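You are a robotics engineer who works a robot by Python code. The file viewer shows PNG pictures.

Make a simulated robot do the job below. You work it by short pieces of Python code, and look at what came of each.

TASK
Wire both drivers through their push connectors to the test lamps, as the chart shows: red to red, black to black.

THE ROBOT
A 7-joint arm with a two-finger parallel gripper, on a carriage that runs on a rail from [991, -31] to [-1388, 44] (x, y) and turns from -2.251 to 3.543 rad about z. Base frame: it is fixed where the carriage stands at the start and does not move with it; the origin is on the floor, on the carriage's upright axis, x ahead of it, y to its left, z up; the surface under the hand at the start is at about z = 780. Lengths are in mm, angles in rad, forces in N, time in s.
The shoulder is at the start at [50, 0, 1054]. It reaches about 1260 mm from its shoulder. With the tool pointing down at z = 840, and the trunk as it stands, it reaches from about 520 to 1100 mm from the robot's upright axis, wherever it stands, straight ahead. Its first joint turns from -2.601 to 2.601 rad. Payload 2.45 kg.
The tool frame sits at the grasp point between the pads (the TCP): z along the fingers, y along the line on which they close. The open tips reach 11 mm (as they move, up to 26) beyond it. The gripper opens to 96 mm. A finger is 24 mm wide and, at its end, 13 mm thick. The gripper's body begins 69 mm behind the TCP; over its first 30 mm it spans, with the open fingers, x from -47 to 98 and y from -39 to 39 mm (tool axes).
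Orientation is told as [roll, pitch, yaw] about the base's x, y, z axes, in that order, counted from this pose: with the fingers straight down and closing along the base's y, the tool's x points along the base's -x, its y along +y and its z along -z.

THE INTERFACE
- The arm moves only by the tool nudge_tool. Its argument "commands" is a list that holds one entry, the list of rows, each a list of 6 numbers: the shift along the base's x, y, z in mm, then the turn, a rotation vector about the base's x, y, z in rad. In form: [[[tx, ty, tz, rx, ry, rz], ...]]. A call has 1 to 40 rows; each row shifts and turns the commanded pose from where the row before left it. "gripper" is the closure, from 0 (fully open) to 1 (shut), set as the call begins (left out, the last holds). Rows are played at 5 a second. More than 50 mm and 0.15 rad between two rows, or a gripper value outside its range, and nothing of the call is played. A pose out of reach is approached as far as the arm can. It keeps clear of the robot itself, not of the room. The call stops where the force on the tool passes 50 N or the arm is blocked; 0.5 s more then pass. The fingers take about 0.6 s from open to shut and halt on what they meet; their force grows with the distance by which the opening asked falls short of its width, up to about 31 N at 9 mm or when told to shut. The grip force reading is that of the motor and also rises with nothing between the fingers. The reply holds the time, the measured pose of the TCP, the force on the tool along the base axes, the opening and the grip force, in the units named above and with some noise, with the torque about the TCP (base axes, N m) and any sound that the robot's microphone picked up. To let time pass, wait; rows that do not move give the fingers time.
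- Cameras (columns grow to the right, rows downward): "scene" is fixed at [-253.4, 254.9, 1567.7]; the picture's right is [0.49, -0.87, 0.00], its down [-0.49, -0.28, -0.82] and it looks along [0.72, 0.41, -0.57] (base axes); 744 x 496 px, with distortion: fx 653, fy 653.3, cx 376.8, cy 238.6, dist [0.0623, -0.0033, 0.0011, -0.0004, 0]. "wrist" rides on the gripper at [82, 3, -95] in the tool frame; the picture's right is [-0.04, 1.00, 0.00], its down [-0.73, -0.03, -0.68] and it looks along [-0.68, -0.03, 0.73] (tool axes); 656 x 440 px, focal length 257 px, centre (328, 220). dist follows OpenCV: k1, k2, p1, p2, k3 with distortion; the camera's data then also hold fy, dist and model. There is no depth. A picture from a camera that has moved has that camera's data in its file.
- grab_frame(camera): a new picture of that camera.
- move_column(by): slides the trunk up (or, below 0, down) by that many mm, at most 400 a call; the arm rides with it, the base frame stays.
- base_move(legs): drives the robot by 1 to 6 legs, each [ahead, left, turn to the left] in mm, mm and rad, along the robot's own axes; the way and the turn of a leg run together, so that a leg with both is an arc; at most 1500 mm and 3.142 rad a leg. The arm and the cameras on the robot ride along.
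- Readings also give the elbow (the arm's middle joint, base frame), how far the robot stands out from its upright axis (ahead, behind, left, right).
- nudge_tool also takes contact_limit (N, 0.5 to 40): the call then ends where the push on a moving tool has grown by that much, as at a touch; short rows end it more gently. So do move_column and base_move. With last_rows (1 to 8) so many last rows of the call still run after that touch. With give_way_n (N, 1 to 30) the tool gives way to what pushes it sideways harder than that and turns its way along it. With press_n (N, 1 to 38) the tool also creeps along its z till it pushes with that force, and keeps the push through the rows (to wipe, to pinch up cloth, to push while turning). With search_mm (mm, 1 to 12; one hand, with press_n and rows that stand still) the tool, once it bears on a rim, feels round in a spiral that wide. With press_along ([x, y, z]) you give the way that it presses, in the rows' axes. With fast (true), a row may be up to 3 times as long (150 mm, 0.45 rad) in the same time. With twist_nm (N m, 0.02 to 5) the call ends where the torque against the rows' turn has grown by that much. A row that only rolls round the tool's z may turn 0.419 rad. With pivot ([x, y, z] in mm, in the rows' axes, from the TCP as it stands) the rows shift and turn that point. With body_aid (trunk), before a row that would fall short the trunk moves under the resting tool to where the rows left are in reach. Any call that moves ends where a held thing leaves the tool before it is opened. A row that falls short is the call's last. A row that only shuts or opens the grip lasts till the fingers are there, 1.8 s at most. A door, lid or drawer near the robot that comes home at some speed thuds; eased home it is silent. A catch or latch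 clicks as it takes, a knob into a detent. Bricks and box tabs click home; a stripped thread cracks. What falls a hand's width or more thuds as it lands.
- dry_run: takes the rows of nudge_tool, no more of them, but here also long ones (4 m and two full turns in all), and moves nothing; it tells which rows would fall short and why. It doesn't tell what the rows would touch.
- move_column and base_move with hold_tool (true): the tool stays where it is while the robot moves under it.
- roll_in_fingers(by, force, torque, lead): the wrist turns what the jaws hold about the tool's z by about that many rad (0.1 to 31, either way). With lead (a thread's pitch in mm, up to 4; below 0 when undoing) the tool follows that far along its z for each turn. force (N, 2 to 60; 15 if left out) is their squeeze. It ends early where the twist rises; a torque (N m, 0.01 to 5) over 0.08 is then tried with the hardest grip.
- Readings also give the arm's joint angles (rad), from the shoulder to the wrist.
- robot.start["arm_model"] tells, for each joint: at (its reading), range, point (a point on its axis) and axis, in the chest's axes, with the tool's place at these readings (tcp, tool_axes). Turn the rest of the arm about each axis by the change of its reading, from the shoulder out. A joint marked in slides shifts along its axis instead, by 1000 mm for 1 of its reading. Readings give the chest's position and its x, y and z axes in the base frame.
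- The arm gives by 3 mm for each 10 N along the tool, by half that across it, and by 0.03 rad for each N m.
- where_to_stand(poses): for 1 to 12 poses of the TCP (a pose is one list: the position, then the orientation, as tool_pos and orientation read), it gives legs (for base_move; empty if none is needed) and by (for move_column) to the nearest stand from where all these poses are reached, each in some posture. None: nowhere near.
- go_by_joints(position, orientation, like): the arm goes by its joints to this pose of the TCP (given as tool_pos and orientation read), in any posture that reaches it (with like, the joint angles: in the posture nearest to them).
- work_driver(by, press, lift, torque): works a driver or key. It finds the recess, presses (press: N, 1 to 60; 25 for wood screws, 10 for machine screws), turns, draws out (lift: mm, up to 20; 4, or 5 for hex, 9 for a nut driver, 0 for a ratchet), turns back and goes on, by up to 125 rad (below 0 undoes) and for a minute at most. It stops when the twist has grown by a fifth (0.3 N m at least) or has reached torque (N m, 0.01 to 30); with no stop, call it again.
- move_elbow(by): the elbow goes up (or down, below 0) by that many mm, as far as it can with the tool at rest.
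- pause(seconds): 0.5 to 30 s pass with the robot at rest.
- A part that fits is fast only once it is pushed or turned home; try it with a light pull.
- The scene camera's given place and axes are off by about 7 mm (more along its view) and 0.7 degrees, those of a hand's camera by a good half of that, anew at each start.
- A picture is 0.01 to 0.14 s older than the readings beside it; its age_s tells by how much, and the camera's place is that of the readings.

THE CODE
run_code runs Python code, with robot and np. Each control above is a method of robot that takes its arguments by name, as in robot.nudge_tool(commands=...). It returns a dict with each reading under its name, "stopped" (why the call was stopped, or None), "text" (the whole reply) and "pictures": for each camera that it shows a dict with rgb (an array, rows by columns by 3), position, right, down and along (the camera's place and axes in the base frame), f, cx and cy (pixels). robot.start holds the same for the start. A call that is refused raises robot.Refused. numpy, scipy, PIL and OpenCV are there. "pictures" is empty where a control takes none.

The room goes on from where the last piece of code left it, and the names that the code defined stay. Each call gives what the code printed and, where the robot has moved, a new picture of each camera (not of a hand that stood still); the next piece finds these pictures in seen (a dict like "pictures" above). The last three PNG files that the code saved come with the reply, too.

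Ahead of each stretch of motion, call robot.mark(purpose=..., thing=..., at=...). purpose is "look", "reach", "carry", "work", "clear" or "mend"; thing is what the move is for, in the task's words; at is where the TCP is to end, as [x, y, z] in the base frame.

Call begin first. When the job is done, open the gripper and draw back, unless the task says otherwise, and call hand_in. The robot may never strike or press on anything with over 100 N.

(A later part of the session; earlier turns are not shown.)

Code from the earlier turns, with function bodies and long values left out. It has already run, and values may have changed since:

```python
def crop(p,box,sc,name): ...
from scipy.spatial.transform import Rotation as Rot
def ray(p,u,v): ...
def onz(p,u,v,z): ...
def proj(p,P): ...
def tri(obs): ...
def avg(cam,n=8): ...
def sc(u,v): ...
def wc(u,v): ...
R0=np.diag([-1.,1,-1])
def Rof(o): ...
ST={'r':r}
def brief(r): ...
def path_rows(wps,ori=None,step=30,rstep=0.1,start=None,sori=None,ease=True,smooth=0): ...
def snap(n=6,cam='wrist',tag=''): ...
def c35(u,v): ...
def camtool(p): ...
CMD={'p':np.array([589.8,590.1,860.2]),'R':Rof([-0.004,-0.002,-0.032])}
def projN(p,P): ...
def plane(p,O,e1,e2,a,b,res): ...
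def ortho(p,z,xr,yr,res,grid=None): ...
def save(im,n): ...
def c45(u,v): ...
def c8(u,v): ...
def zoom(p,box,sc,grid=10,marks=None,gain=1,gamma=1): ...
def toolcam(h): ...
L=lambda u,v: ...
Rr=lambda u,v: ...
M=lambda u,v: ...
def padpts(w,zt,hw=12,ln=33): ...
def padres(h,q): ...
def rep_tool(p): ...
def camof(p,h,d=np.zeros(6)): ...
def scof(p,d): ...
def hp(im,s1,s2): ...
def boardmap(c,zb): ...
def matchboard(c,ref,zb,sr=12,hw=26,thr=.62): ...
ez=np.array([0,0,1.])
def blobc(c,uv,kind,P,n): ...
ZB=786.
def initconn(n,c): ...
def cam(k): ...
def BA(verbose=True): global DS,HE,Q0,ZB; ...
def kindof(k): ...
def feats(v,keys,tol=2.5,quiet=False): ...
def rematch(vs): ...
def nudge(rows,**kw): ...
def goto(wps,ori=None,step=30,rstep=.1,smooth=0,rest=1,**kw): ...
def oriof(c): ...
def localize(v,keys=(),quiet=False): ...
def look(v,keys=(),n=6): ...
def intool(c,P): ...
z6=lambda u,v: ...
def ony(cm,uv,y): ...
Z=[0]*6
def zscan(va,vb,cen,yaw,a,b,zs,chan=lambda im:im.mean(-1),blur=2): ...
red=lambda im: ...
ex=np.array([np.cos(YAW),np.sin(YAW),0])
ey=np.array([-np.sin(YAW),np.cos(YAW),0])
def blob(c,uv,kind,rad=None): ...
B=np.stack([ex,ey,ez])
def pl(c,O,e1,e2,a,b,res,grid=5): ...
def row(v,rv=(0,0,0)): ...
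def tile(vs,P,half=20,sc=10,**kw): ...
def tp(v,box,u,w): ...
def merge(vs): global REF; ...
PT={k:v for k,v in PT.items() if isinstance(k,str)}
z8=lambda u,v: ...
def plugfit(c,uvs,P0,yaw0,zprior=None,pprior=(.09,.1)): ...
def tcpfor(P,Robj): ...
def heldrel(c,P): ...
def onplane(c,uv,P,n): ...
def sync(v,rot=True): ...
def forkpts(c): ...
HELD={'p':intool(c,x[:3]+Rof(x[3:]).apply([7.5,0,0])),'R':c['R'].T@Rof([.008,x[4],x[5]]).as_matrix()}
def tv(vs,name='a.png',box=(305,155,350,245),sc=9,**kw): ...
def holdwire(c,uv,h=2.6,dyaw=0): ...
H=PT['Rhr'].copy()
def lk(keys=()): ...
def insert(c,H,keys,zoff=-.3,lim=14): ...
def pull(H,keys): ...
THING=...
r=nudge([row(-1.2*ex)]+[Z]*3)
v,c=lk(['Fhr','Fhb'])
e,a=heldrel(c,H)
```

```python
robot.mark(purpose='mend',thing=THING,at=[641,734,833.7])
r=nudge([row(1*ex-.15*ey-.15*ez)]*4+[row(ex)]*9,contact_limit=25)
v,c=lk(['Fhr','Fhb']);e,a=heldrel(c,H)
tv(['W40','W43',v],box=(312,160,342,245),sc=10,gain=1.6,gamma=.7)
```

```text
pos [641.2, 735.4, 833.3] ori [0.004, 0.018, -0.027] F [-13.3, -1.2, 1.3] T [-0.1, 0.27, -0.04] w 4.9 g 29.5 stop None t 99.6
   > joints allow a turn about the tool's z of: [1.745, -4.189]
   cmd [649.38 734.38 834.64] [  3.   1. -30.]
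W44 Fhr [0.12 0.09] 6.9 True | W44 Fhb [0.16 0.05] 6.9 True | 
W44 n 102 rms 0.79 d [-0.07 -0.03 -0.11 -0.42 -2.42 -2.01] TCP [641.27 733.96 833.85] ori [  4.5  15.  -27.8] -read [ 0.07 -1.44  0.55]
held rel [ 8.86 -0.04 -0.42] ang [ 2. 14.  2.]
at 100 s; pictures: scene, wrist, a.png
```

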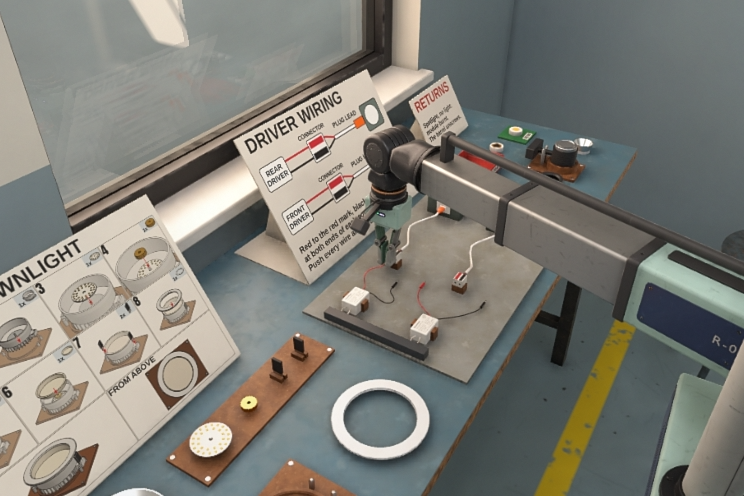

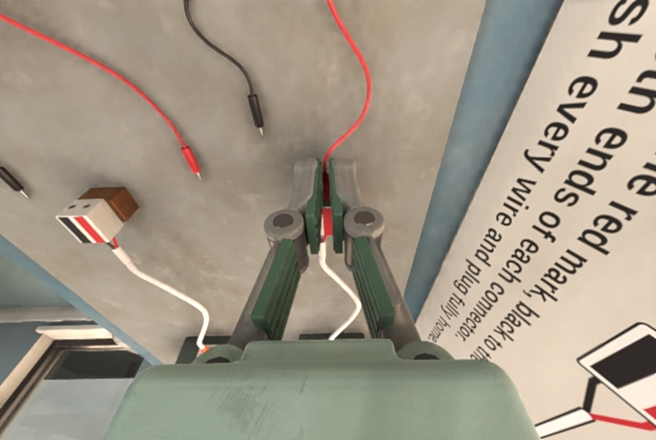

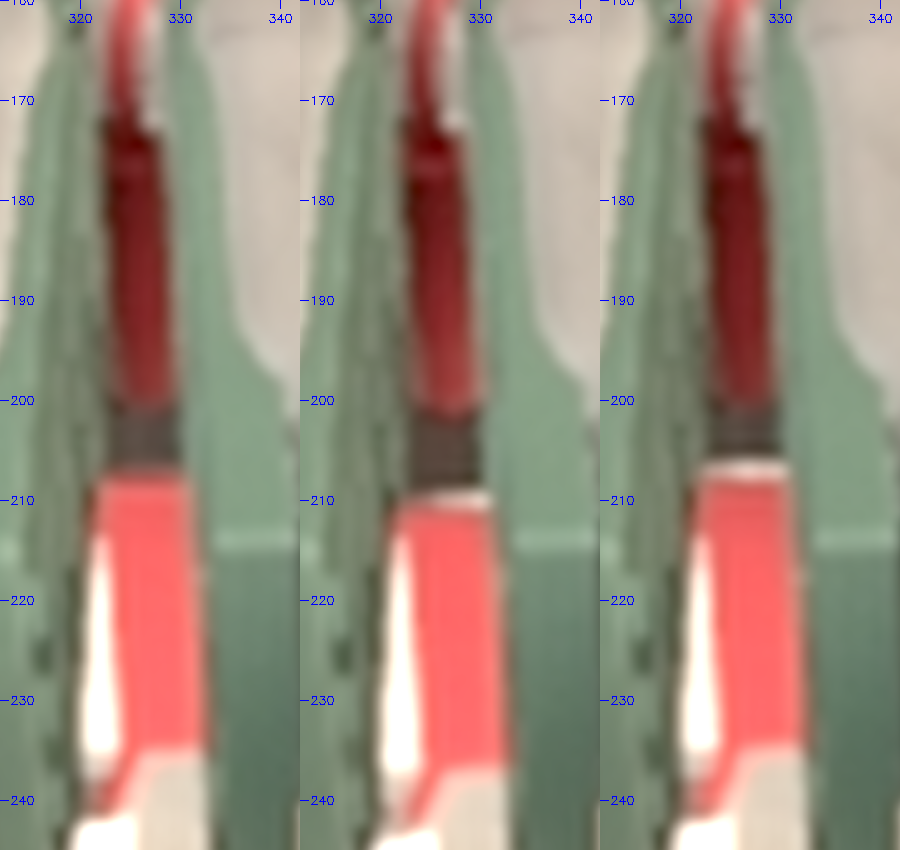

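```python
r=nudge([row(-3*ex)]*3+[Z]*2)
for i in range(4):
    r=nudge([row(-1*ex)]*3+[Z]*2)
    v,c=lk(['Fhr','Fhb']);e,a=heldrel(c,H)
    if r['force'][0]>7 or e[0]<-1: break
tv(['W44',v],box=(312,160,342,245),sc=10,gain=1.6,gamma=.7)
```

```text
pos [640.8, 735.5, 833.2] ori [0.004, 0.002, -0.03] F [-0.8, -2.4, -0.3] T [-0.03, 0.01, -0.07] w 4.9 g 29.4 stop None t 100.7
   > mean force: [-1.51, -1.97, -0.64]
   > joints allow a turn about the tool's z of: [1.571, -4.189]
   cmd [640.39 734.65 834.64] [  3.   1. -30.]
pos [639.1, 734.5, 833.6] ori [0.006, -0.003, -0.031] F [5.4, -2.1, 0.6] T [-0.01, -0.12, 0.01] w 4.9 g 29.3 stop None t 101.8
   > mean force: [5.15, -1.29, -0.78]
   > joints allow a turn about the tool's z of: [1.571, -4.189]
   cmd [637.39 734.74 834.64] [  3.   1. -30.]
W45 Fhr [-0.06  0.09] 6.8 True | W45 Fhb [ 0.1  -0.04] 6.4 True | 
W45 n 101 rms 0.77 d [ 1.32  0.63 -0.66  1.55 -0.71  0.34] TCP [639.61 734.02 833.51] ori [  4.5  -4.  -32.1] -read [ 0.51 -0.48 -0.09]
held rel [ 7.66 -0.12 -0.35] ang [ 2. -6. -2.]
pos [631.4, 734.3, 833.1] ori [0.004, 0.002, -0.031] F [-0.3, 0.2, -0.2] T [0.01, 0.0, 0.01] w 4.9 g 29.1 stop None t 103.0
   > mean force: [2.2, -0.45, 0.28]
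   > joints allow a turn about the tool's z of: [1.571, -4.189]
   > heard: pop
   cmd [634.39 734.83 834.64] [  3.   1. -30.]
W46 Fhr [0.08 0.01] 6.5 True | W46 Fhb [ 0.18 -0.1 ] 6.7 True | 
W46 n 104 rms 0.73 d [ 0.6  -0.65 -0.42 -1.57 -1.06 -1.44] TCP [633.31 734.17 833.69] ori [  5.7   0.9 -30.2] -read [ 1.91 -0.13  0.59]
held rel [ 1.24 -0.09 -0.28] ang [ 3. -1. -0.]
pos [631.1, 734.2, 833.3] ori [0.004, 0.004, -0.031] F [0.5, -0.2, -0.2] T [-0.01, 0.0, -0.01] w 4.9 g 29.3 stop None t 104.0
   > mean force: [-0.27, 0.15, 0.05]
   > joints allow a turn about the tool's z of: [1.571, -4.189]
   cmd [631.39 734.92 834.64] [  3.   1. -30.]
W47 Fhr [-0.03  0.01] 6.7 True | W47 Fhb [ 0.14 -0.09] 6.8 True | 
W47 n 106 rms 0.71 d [ 0.47 -0.19  0.05 -0.51 -0.21 -1.15] TCP [630.67 734.61 833.66] ori [  4.7   1.9 -30.2] -read [-0.43  0.41  0.36]
held rel [-1.44  0.25 -0.33] ang [ 2.  0. -0.]
at 104 s; pictures: scene, wrist, a.png
```

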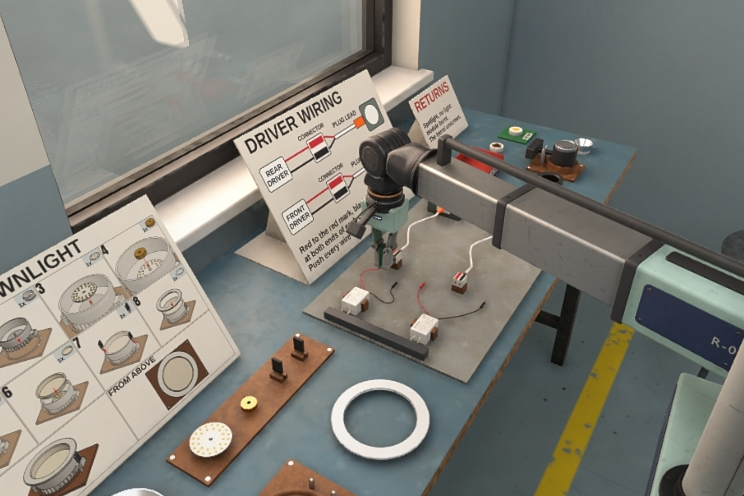

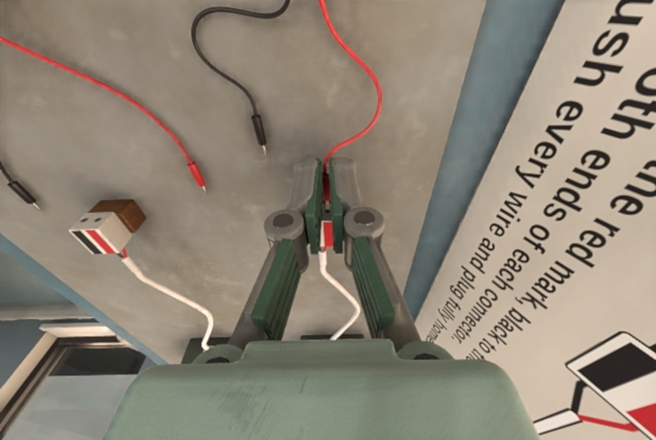

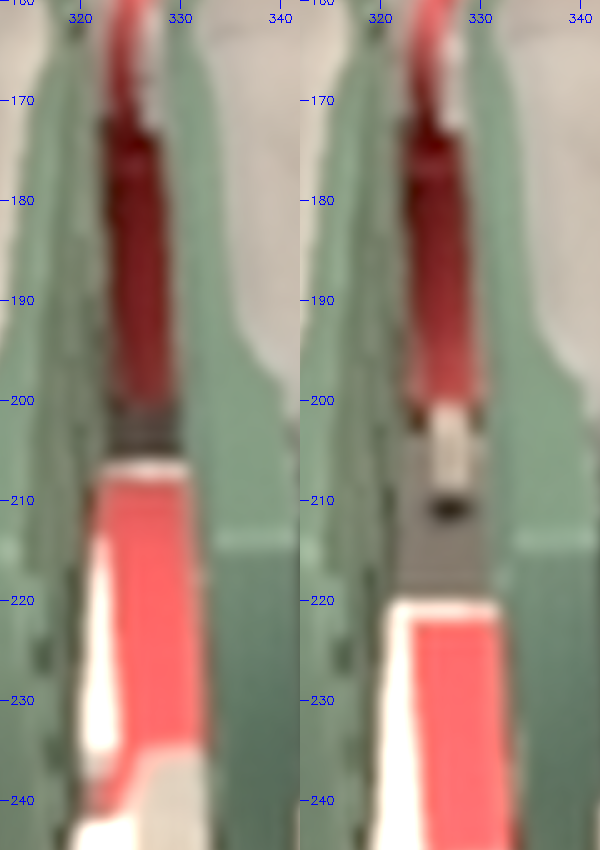

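```python
r=nudge([row(ex-.2*ey)]+[row(ex)]*15,contact_limit=16)
v,c=lk(['Fhr','Fhb']);e,a=heldrel(c,H)
# front and rear fork depth from earlier side views
CF=(PT['Fhr']+PT['Fhb'])/2+11.35*ex;CRc=(PT['Rhr']+PT['Rhb'])/2+11.35*ex
save(np.vstack([pl(cam(k),CF,ex,ey,(-16,45),(-12,12),.07) for k in('W22','W25','W27','W15')]),'a.png')
```

```text
pos [641.1, 733.8, 834.9] ori [0.003, 0.015, -0.027] F [-11.6, -0.4, 0.2] T [0.0, 0.28, -0.03] w 4.9 g 28.8 stop None t 107.4
   > joints allow a turn about the tool's z of: [1.745, -4.189]
   > heard: snap
   cmd [647.38 734.24 834.64] [  3.   1. -30.]
W48 Fhr [0.14 0.03] 7.0 True | W48 Fhb [ 0.17 -0.03] 6.7 True | 
W48 n 106 rms 0.75 d [-0.2   0.03  0.08 -0.24 -1.19 -1.47] TCP [641.28 734.04 833.87] ori [  2.2  14.7 -28.9] -read [ 0.18  0.24 -1.03]
held rel [ 8.87 -0.03 -0.4 ] ang [-1. 13.  1.]
at 107 s; pictures: scene, wrist, a.png
```

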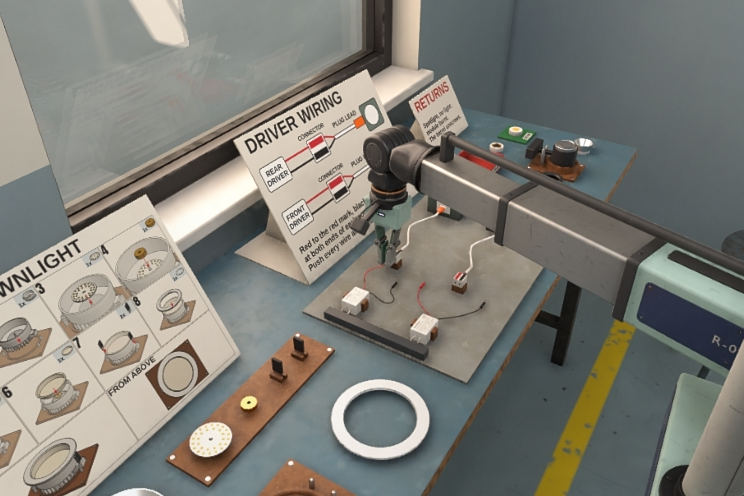

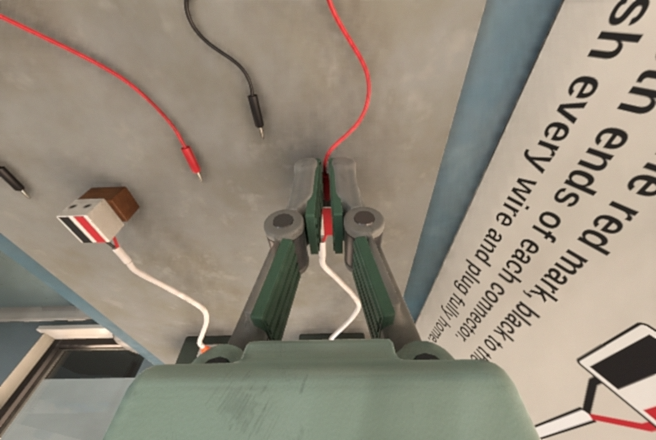

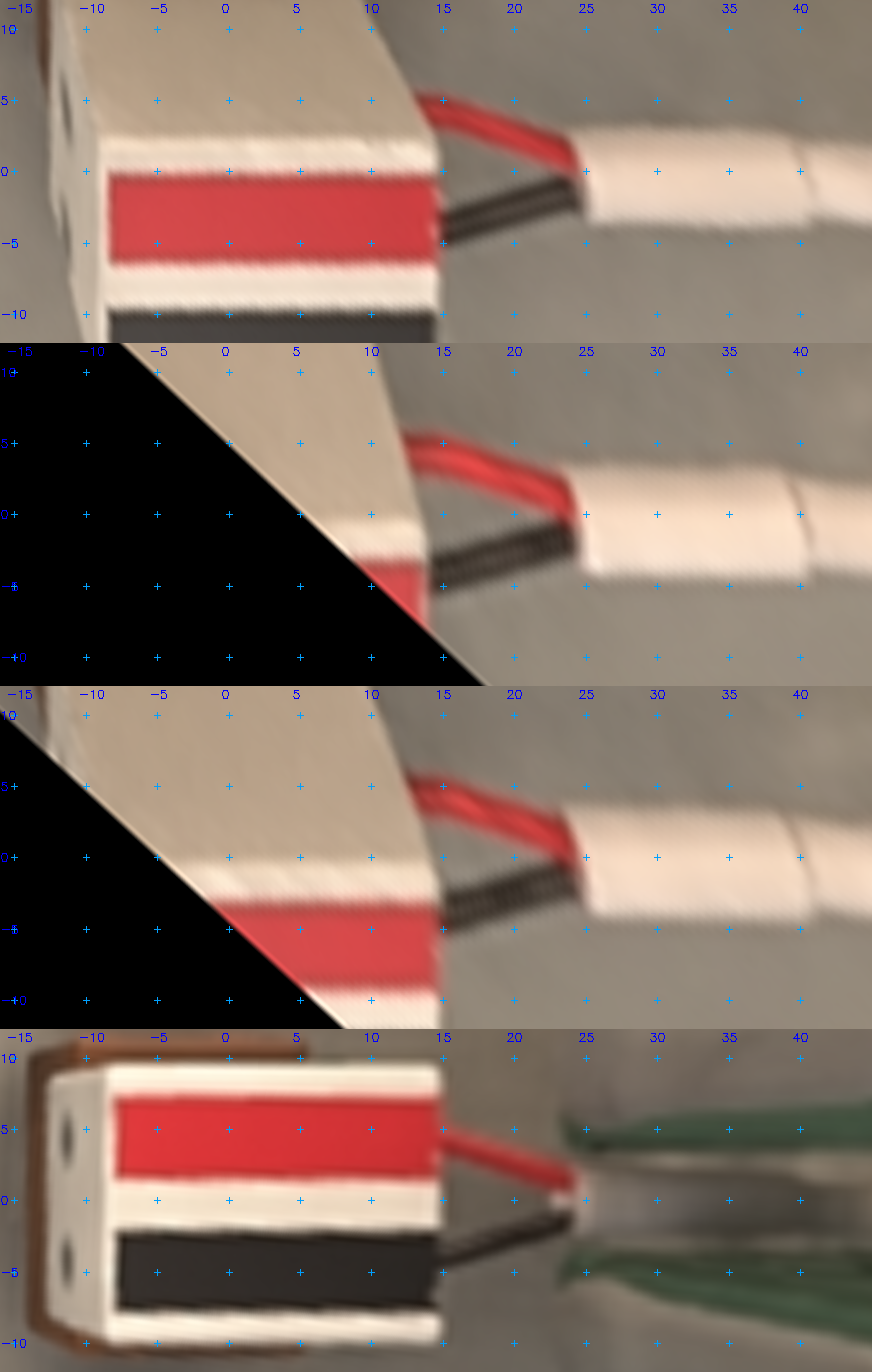

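```python
robot.mark(purpose='work',thing=THING,at=[640.5,734,833.7])
r=nudge([row(-2.87*ex)]*3+[Z]*3);v,c=lk(['Fhr','Fhb']);e,a=heldrel(c,H)
if e[0]>8.25:
    robot.mark(purpose='clear',thing=THING,at=[638,734,850])
    r=nudge([row(.8*ex),Z],gripper=.8)
    CMD['p']=np.array([639.3,734.2,833.8])
    THING='rear driver black wire'
    tipw=np.array([625.9,699.4,ZB+2.6]);yw=-.012;ax=np.array([np.cos(yw),np.sin(yw),0]);T=tipw-22.3*ax;T[2]=812.9
    robot.mark(purpose='reach',thing=THING,at=list(map(float,T)))
    r=goto([[637,734.3,856],T+[2,0,42],T+[0,0,9]],[0,0,yw],step=16,smooth=2,rest=2)
    v,c=lk(['Fhr','Fhb']);print(intool(c,tipw))
    save(zoom(c,(270,120,450,280),6),'a.png')
    save(pl(c,CRc,ex,ey,(-70,45),(-15,30),.1),'b.png')
```

```text
pos [639.8, 733.9, 833.4] ori [0.006, -0.001, -0.028] F [3.3, 1.8, -1.0] T [0.07, -0.11, 0.05] w 4.9 g 29.1 stop None t 108.7
   > mean force: [2.28, 1.28, -0.33]
   > joints allow a turn about the tool's z of: [1.571, -4.189]
   cmd [638.77 734.5  834.64] [  3.   1. -30.]
W49 Fhr [-0.07 -0.04] 6.9 True | W49 Fhb [ 0.07 -0.16] 6.9 True | 
W49 n 101 rms 0.74 d [ 0.15  0.33 -0.13 -2.2  -1.62 -1.23] TCP [640.32 733.84 833.71] ori [  7.3  -2.4 -30.2] -read [ 0.52 -0.06  0.31]
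held rel [ 8.34 -0.16 -0.19] ang [ 5. -4. -0.]
pos [639.0, 734.5, 833.9] ori [0.001, 0.005, -0.027] F [0.5, -0.2, -0.5] T [-0.02, 0.05, -0.01] w 18.6 g 0.0 stop None t 110.1
   > joints allow a turn about the tool's z of: [1.571, -4.189]
   cmd [639.57 734.47 834.64] [  3.   1. -30.]
pos [603.1, 700.6, 821.2] ori [0.003, 0.003, -0.012] F [0.3, -1.1, 0.6] T [0.01, -0.01, 0.0] w 18.6 g 0.1 stop None t 112.1
   > mean force: [-0.31, 0.17, -0.13]
   > joints allow a turn about the tool's z of: [1.571, -4.189]
   cmd [603.6  699.67 821.9 ] [  0.   0. -12.]
W50 Fhr [-0.    0.06] 5.6 True | W50 Fhb [ 0.08 -0.  ] 5.5 True | 
W50 n 101 rms 0.72 d [-0.43 -0.71 -1.17 -0.56 -0.6   0.  ] TCP [602.74 699.39 820.96] ori [  2.8   2.5 -12.3] -read [-0.36 -1.21 -0.24]
[-23.24   0.21  32.61]
at 112 s; pictures: scene, wrist, a.png, b.png
```

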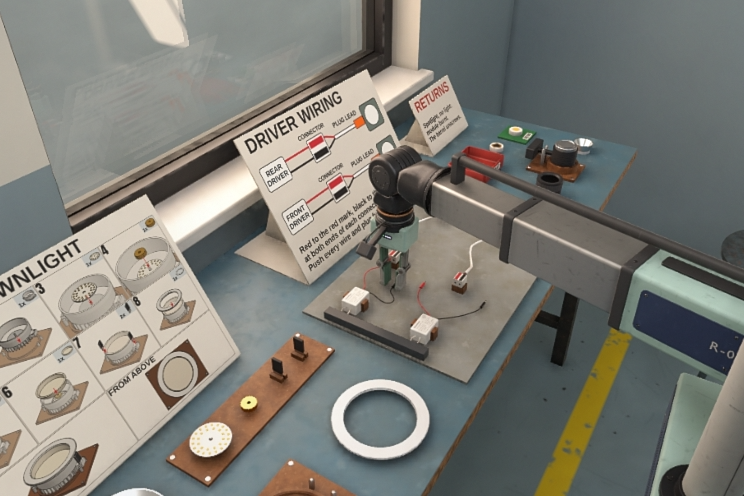

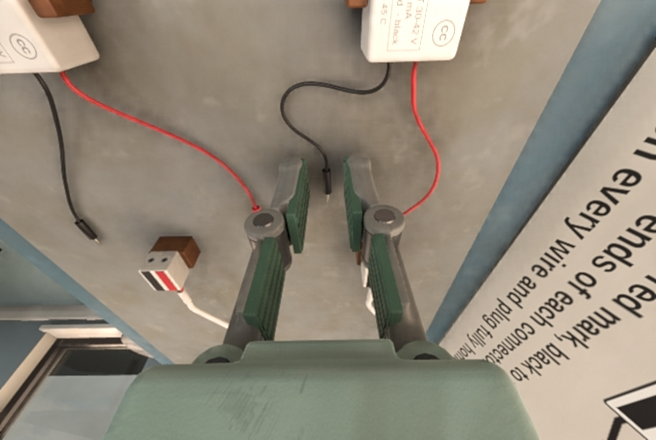

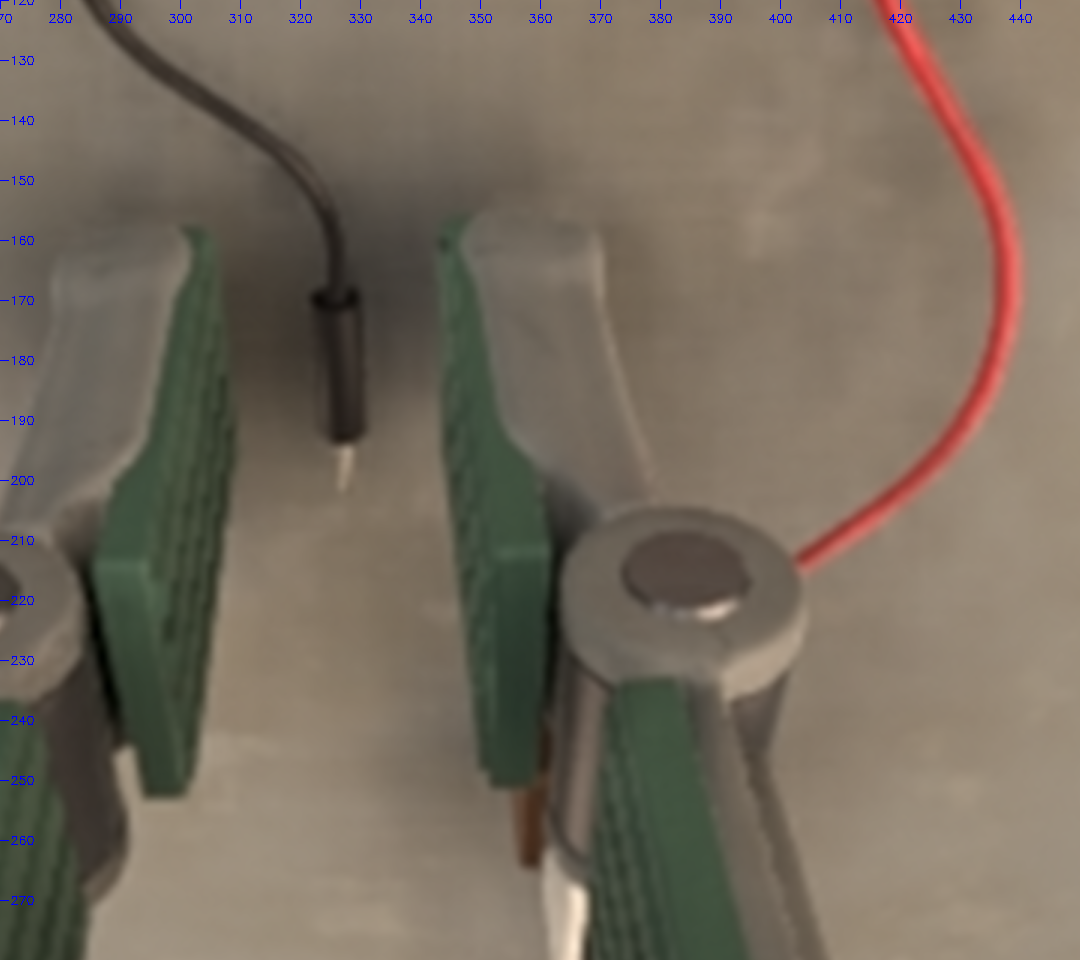

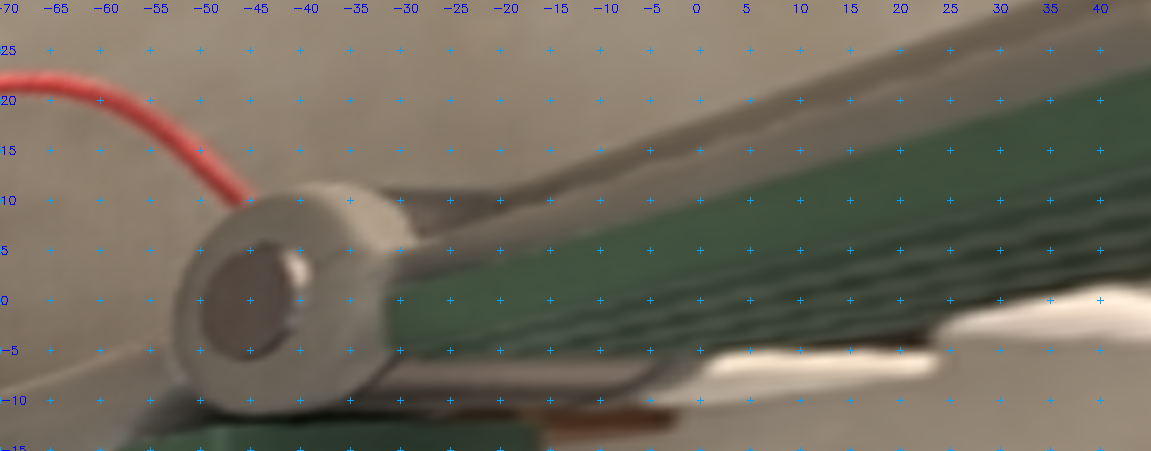

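```python
def gripwire(v,keys):
    c=cam(v);CMD['p']=.5*(CMD['p']+c['t']);CMD['p'][2]=c['t'][2]
    goto([T+[0,0,4],T],step=3.5,smooth=1,rest=2)
    v1,c=lk(keys);p=intool(c,tipw);print(p)
    if abs(p[1])>1 or not -24<p[0]<-21.2 or not 23.9<p[2]<24.9 or ST['r']['force'][2]>1.8:
        nudge([row(c['R']@[p[0]+22.3,p[1],p[2]-24.5]),Z]);v1,c=lk(keys);print(intool(c,tipw))
    nudge([Z]*3,gripper=1)
    v2,c=lk(keys);print(intool(c,tipw));tv([v1,v2],gain=1.4,marks=[projN(c,tipw)]);return v2,c
v,c=gripwire(v,['Fhr','Fhb'])
```

```text
pos [602.8, 699.1, 813.9] ori [0.003, 0.003, -0.012] F [0.2, 0.0, 0.0] T [-0.01, -0.03, -0.03] w 18.6 g 0.1 stop None t 113.3
   > mean force: [-0.18, 0.1, -0.14]
   > joints allow a turn about the tool's z of: [1.571, -4.189]
   cmd [603.6  699.67 812.9 ] [  0.   0. -12.]
W51 Fhr [0.11 0.06] 5.4 True | W51 Fhb [ 0.2  -0.04] 5.4 True | 
W51 n 97 rms 0.73 d [-1.19  0.06 -0.22 -0.3  -0.07 -0.46] TCP [602.55 698.61 813.97] ori [  3.1   2.3 -12.3] -read [-0.25 -0.49  0.07]
[-23.4    1.    25.62]
pos [602.8, 700.2, 811.7] ori [0.003, 0.003, -0.012] F [0.8, 0.0, -0.3] T [-0.03, 0.02, 0.0] w 18.6 g 0.1 stop None t 114.0
   > joints allow a turn about the tool's z of: [1.571, -4.189]
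   cmd [604.71 700.66 811.78] [  0.   0. -12.]
W52 Fhr [0.13 0.03] 5.3 True | W52 Fhb [ 0.16 -0.04] 5.4 True | 
W52 n 96 rms 0.71 d [ 0.66  0.19  0.66 -0.89 -0.01 -1.1 ] TCP [603.67 700.44 812.83] ori [  3.    2.7 -12.3] -read [0.87 0.24 1.13]
[-22.3   -0.84  24.47]
pos [603.6, 700.3, 814.9] ori [0.003, 0.001, -0.012] F [0.6, -1.0, 5.0] T [-0.02, -0.01, 0.0] w 0.0 g 24.8 stop None t 115.3
   > mean force: [-0.02, -0.4, 3.97]
   > joints allow a turn about the tool's z of: [1.571, -4.189]
   cmd [604.71 700.66 811.78] [  0.   0. -12.]
W53 Fhr [0.08 0.11] 5.3 True | W53 Fhb [0.19 0.01] 5.4 True | 
W53 n 96 rms 0.7 d [ 0.18  0.09 -1.12  0.66 -0.39 -1.13] TCP [604.25 700.11 815.29] ori [  3.2   0.6 -12.2] -read [ 0.65 -0.19  0.39]
[-21.67  -0.53  26.98]
at 115 s; pictures: scene, wrist, a.png
```

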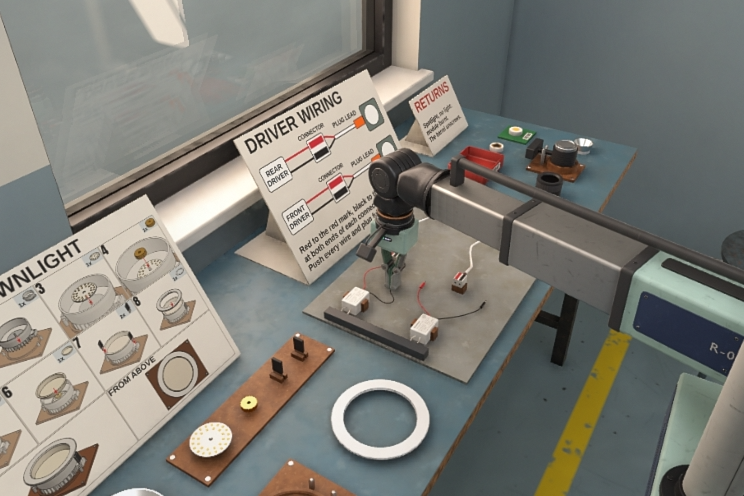

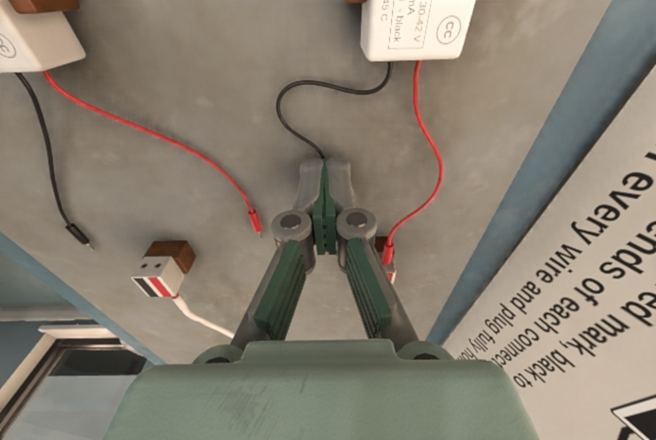

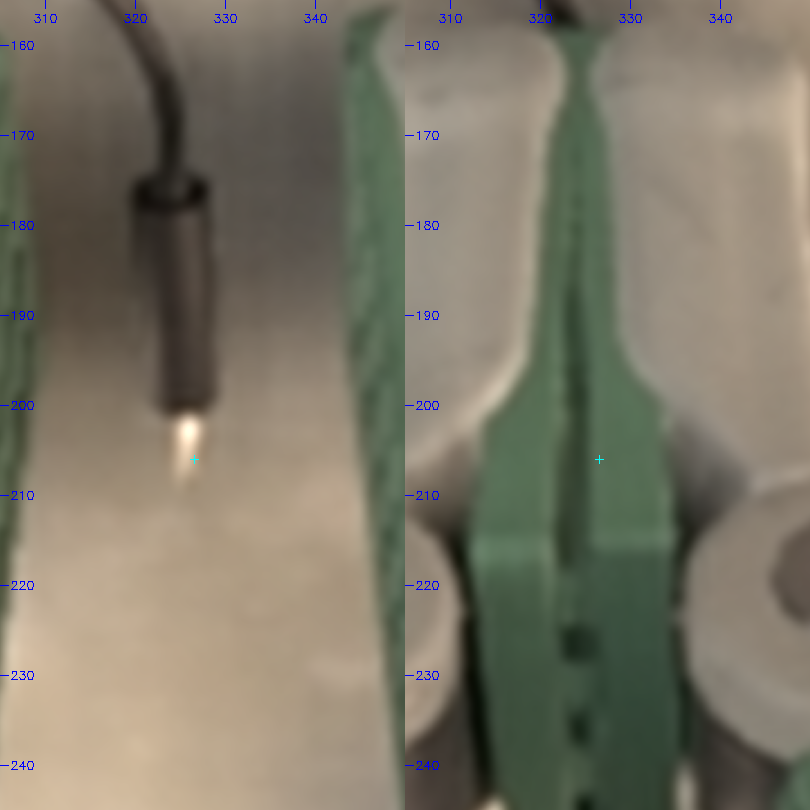

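```python
robot.mark(purpose='mend',thing=THING,at=[603.6,699.7,812.2])
r=nudge([Z,Z,row([0,-.5,-.6]),Z,Z,Z],gripper=.84)
v,c=lk(['Fhr','Fhb']);print(intool(c,tipw))
tv(['W52',v],gain=1.4,marks=[projN(c,tipw)])
```

```text
pos [604.2, 700.6, 812.1] ori [0.003, 0.001, -0.012] F [0.3, 0.5, 1.6] T [-0.03, -0.01, 0.0] w 15.0 g 0.0 stop None t 117.2
   > mean force: [-0.03, -0.07, 0.26]
   > joints allow a turn about the tool's z of: [1.571, -4.189]
   cmd [604.71 700.16 811.18] [  0.   0. -12.]
W54 Fhr [0.08 0.05] 5.3 True | W54 Fhb [ 0.09 -0.02] 5.6 True | 
W54 n 97 rms 0.73 d [-0.84  0.18 -0.52 -0.04  0.62 -1.25] TCP [604.26 700.11 812.21] ori [  2.7   1.3 -12.5] -read [ 0.06 -0.49  0.11]
[-21.68  -0.51  23.88]
at 117 s; pictures: scene, wrist, a.png
```

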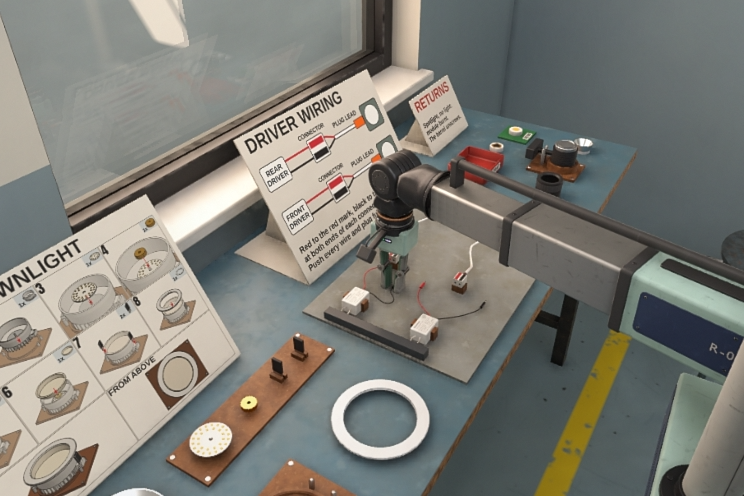

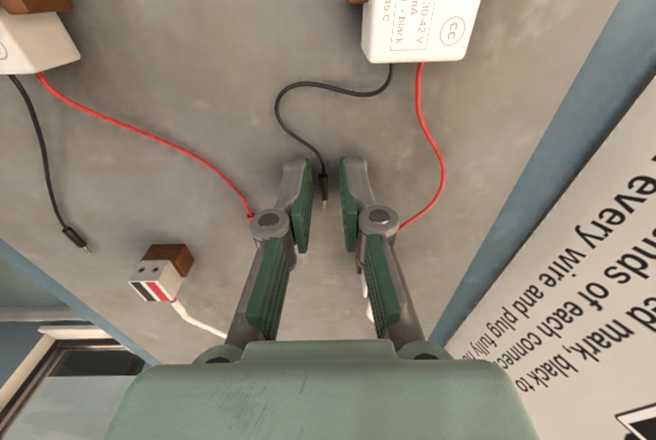

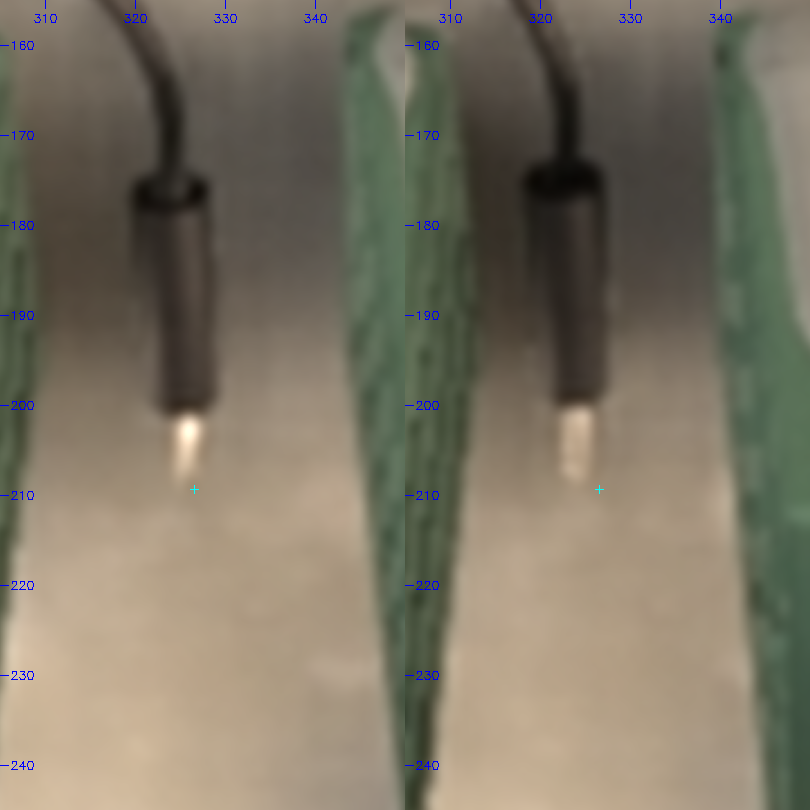

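```python
tipw=onz(c,324.3,208.6,ZB+2.6);p=intool(c,tipw);print(p)
r=nudge([row(c['R']@[p[0]+22.2,-1.2,.25]),Z,Z,Z])
v1,c=lk(['Fhr','Fhb']);print(intool(c,tipw))
r=nudge([Z]*3,gripper=1)
v,c=lk(['Fhr','Fhb']);print(intool(c,tipw))
tv([v1,v],gain=1.4,marks=[projN(c,tipw)])
```

```text
[-21.07  -1.82  23.88]
pos [604.0, 698.5, 812.5] ori [0.003, 0.003, -0.012] F [-0.8, 0.2, 0.1] T [0.01, -0.01, -0.02] w 15.0 g 0.0 stop None t 118.1
   > mean force: [-0.06, 0.08, -0.17]
   > joints allow a turn about the tool's z of: [1.571, -4.189]
   cmd [603.57 698.97 810.93] [  0.   0. -12.]
W55 Fhr [0.13 0.13] 5.1 True | W55 Fhb [0.15 0.04] 5.2 True | 
W55 n 99 rms 0.84 d [-0.    0.32  0.02 -0.27 -0.93  1.44] TCP [603.96 698.79 812.27] ori [  2.2   2.1 -12.8] -read [-0.04  0.29 -0.23]
[-21.38  -0.47  23.92]
pos [603.4, 698.3, 811.2] ori [0.003, 0.003, -0.012] F [0.2, 0.7, 1.0] T [0.03, -0.03, -0.01] w 4.9 g 29.5 stop None t 119.3
   > mean force: [-0.17, -0.36, 0.08]
   > joints allow a turn about the tool's z of: [1.571, -4.189]
   cmd [603.57 698.97 810.93] [  0.   0. -12.]
W56 Fhr [0.17 0.09] 5.5 True | W56 Fhb [0.19 0.01] 5.5 True | 
W56 n 99 rms 0.73 d [-0.8   0.35  0.55 -1.02 -0.07 -0.66] TCP [603.08 698.27 812.28] ori [  2.4   1.8 -12.8] -read [-0.32 -0.03  1.08]
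[-22.24   0.05  23.94]
at 119 s; pictures: scene, wrist, a.png
```

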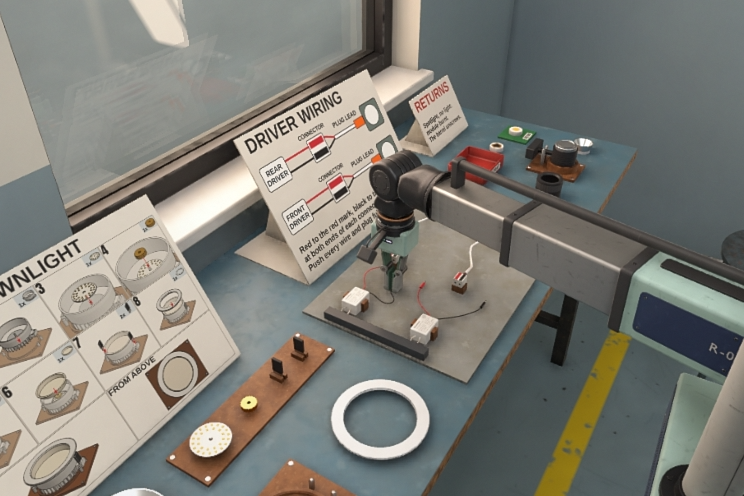

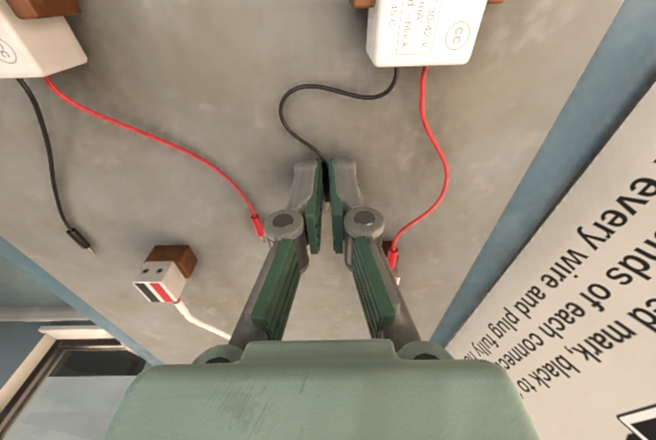

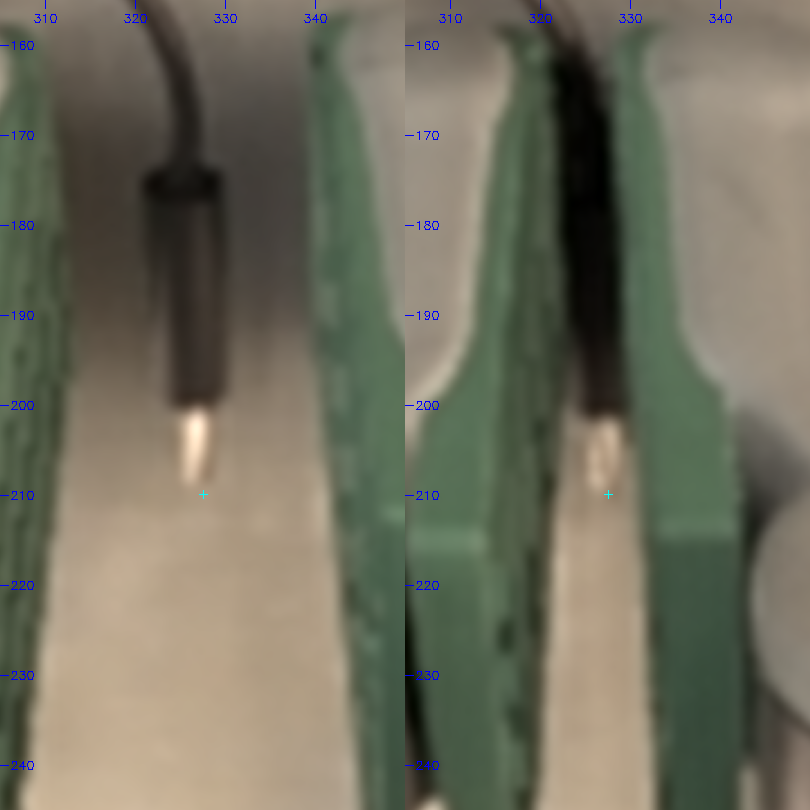

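```python
def tip_rows(wps,Rend,n,rprof=(.1,.9),smooth=2,pt=None):
    pt=HELD['p'] if pt is None else pt
    Ra=CMD['R'];tip0=CMD['p']+Ra.apply(R0@pt)
    P=np.array([tip0]+[np.array(w,float) for w in wps])
    for i in range(smooth):
        Q=[P[0]]
        for j in range(len(P)-1):
            if j>0:Q.append(.75*P[j]+.25*P[j+1])
            if j<len(P)-2:Q.append(.25*P[j]+.75*P[j+1])
        P=np.array(Q+[P[-1]])
    L=np.r_[0,np.cumsum(np.linalg.norm(np.diff(P,axis=0),axis=1))]
    w=np.r_[.5,np.ones(n-2),.5];s=np.r_[0,np.cumsum(w)]/w.sum()
    Q=np.stack([np.interp(s*L[-1],L,P[:,k]) for k in range(3)],1)
    u=np.clip((s-rprof[0])/(rprof[1]-rprof[0]),0,1);u=.5*u+.5*(3*u*u-2*u**3)
    rv=(Rend*Ra.inv()).as_rotvec()
    TC=np.array([q-(Rot.from_rotvec(rv*k)*Ra).apply(R0@pt) for q,k in zip(Q,u)])
    return [row(TC[i+1]-TC[i],rv*(u[i+1]-u[i])) for i in range(n)],TC[-1]
holdwire(c,(327.2,209.7))
ROLL=.84;Robj=B.T@Rof([ROLL,0,0]).as_matrix()
H=PT['Rhb'].copy();P1=H-6*ex-.3*ez;T,o=tcpfor(P1,Robj);print(T,o)
CMD['p']=c['t']+[0,0,-.1]
rows,Te=tip_rows([tipw+[1,1,19],P1-10*ex-3*ey+2*ez,P1],Rof(o),14,rprof=(.1,.88))
print(robot.dry_run(commands=[[list(map(float,q)) for q in rows]])['text'])
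robot.mark(purpose='carry',thing=THING,at=list(map(float,T)))
r=nudge(rows+[Z]*2)
v0=v;v,c=lk(['Fhr','Fhb']);heldrel(c,H)
tv([v0,v],gain=1.3,marks=[projN(c,H),projN(c,c['t']+c['R']@HELD['p'])])
```

```text
tip in tool [-22.06  -0.15  23.94]
[624.72 708.03 825.58] [ 0.84  0.   -0.03]
every row is in reach
pos [623.3, 708.6, 824.6] ori [0.846, 0.002, -0.031] F [-0.4, -0.4, -0.8] T [0.01, 0.01, 0.02] w 4.9 g 29.4 stop None t 122.6
   > mean force: [0.09, -0.15, -0.01]
   > joints allow a turn about the tool's z of: [1.92, -4.014]
   cmd [624.72 708.03 825.58] [842.   1. -29.]

W57 n 21 rms 1.13 d [ 0.02  0.58 -0.22  1.02 -1.01 -0.17] TCP [623.94 708.49 824.34] ori [844.9   0.9 -32. ] -read [ 0.64 -0.11 -0.26]
held rel [-6.72  0.4  -1.48] ang [843.  -0.  -3.]
at 123 s; pictures: scene, wrist, a.png
```

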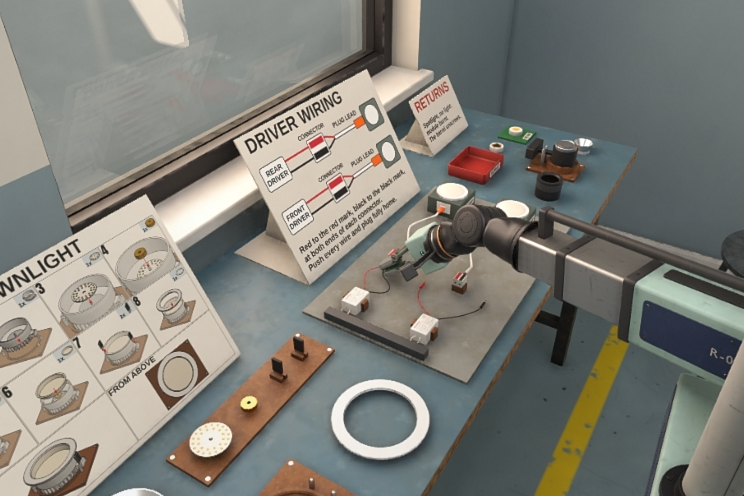

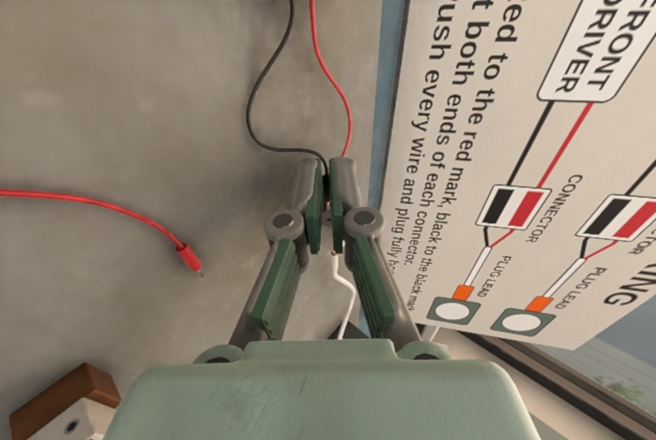

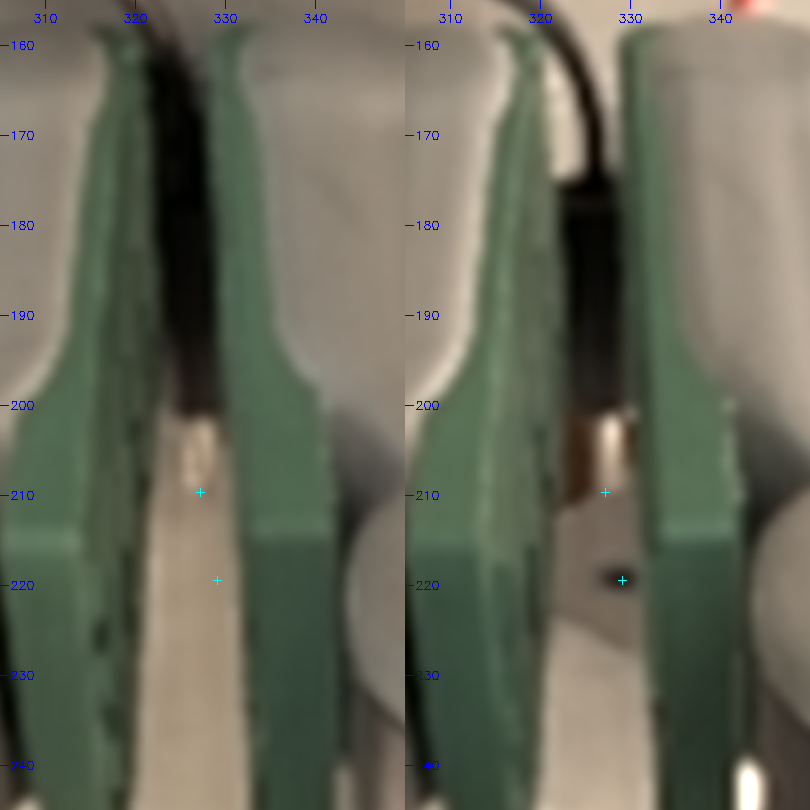

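```python
def insert(c,H,keys,off=(0,-.35),lim=15):
    e,a=heldrel(c,H);vs=[];off=np.array(off)
    robot.mark(purpose='work',thing=THING,at=list(map(float,c['t']+B.T@(np.r_[8.5,off]-e))))
    if np.linalg.norm(e[1:]-off)>.45:
        d=B.T@(np.r_[-2.5,off]-e)
        nudge([row(d/2)]*2+[Z]);v,c=lk(keys);vs.append(v);e,a=heldrel(c,H)
        if np.linalg.norm(e[1:]-off)>.8: return c,vs
    n=int(round(-e[0]+8.7+5.5))
    nudge([row(B.T@np.r_[1,.7*(off-e[1:])])]+[row(ex)]*(n-1),contact_limit=lim)
    v,c=lk(keys);vs.append(v);heldrel(c,H)
    return c,vs
c,vs=insert(c,H,[],off=(.2,-.3))
tv([v]+vs,gain=1.3)
```

```text
held rel [-6.72  0.4  -1.48] ang [843.  -0.  -3.]
pos [629.6, 709.8, 825.1] ori [0.846, 0.002, -0.031] F [-0.7, 0.1, -0.2] T [-0.03, 0.0, -0.01] w 4.9 g 28.6 stop None t 123.5
   > joints allow a turn about the tool's z of: [1.92, -3.84]
   cmd [628.93 707.71 826.76] [842.   1. -29.]

W58 n 20 rms 1.01 d [-0.57  0.24 -0.09  0.96 -0.9  -1.  ] TCP [628.43 709.42 825.28] ori [846.1   0.8 -30.6] -read [-1.17 -0.38  0.18]
held rel [-2.29  1.51 -0.52] ang [844.  -0.  -2.]
at 123 s; pictures: scene, wrist, a.png
```

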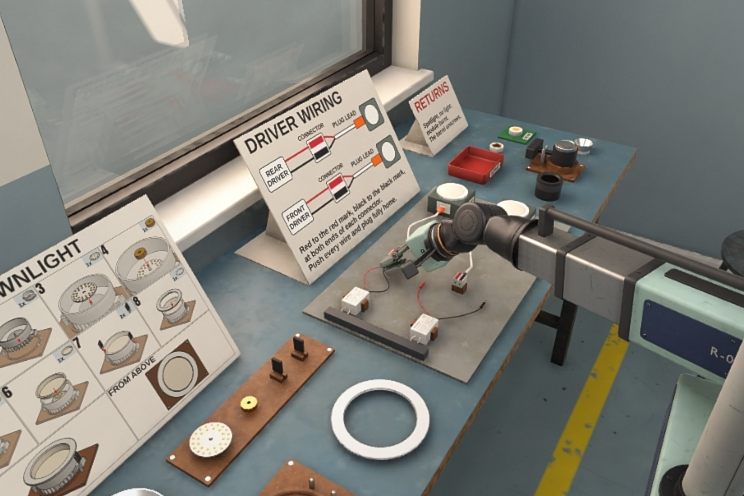

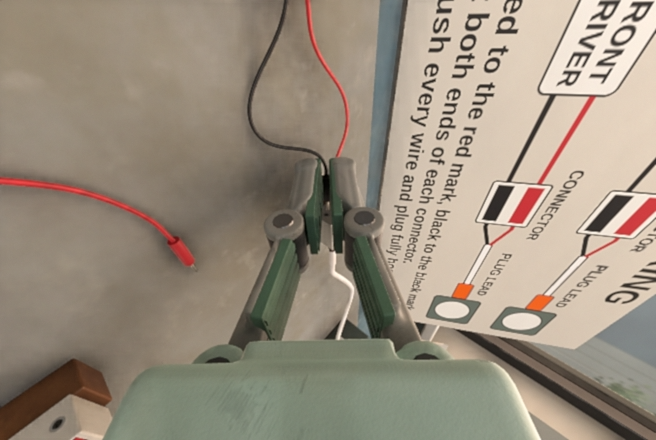

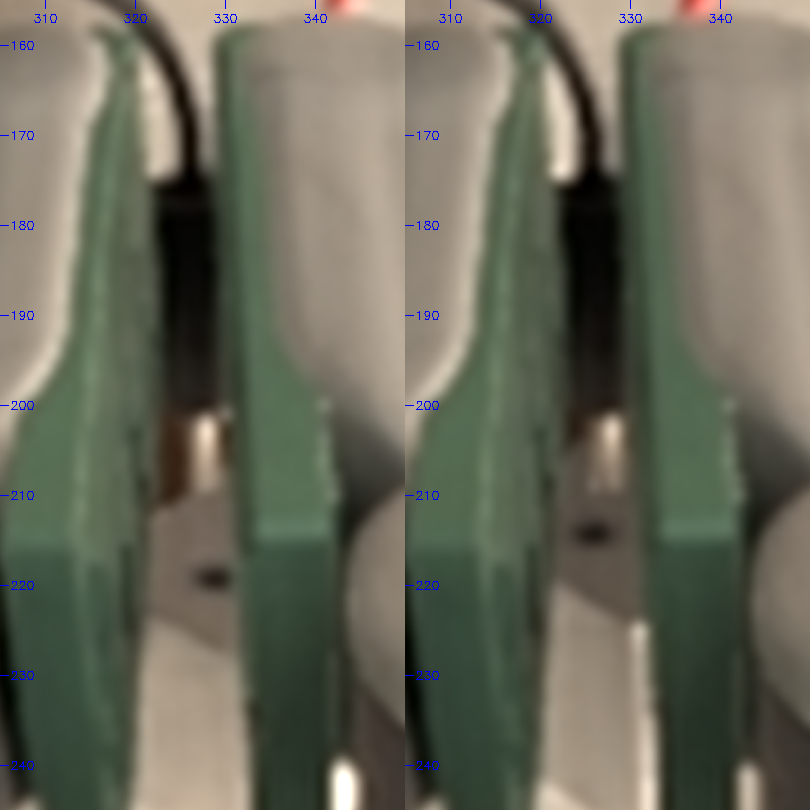

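```python
r=nudge([row(.6*ex-1.2*ey+.15*ez),Z,Z]);v,c=lk([]);e,a=heldrel(c,H)
tv([vs[-1],v],gain=1.3,marks=[projN(c,H),projN(c,c['t']+c['R']@HELD['p'])])
```

```text
pos [628.8, 708.2, 826.1] ori [0.846, 0.002, -0.031] F [0.1, 0.4, -0.1] T [0.01, 0.01, 0.01] w 4.9 g 29.3 stop None t 124.1
   > mean force: [-0.07, -0.17, 0.14]
   > joints allow a turn about the tool's z of: [1.92, -3.84]
   cmd [629.49 706.49 826.91] [842.   1. -29.]

W59 n 22 rms 1.0 d [ 0.01  0.32  0.22  1.05 -0.65  1.41] TCP [629.32 708.29 826.23] ori [845.7   1.5 -30.3] -read [0.52 0.09 0.13]
held rel [-1.38  0.41  0.4 ] ang [843.   0.  -2.]
at 124 s; pictures: scene, wrist, a.png
```

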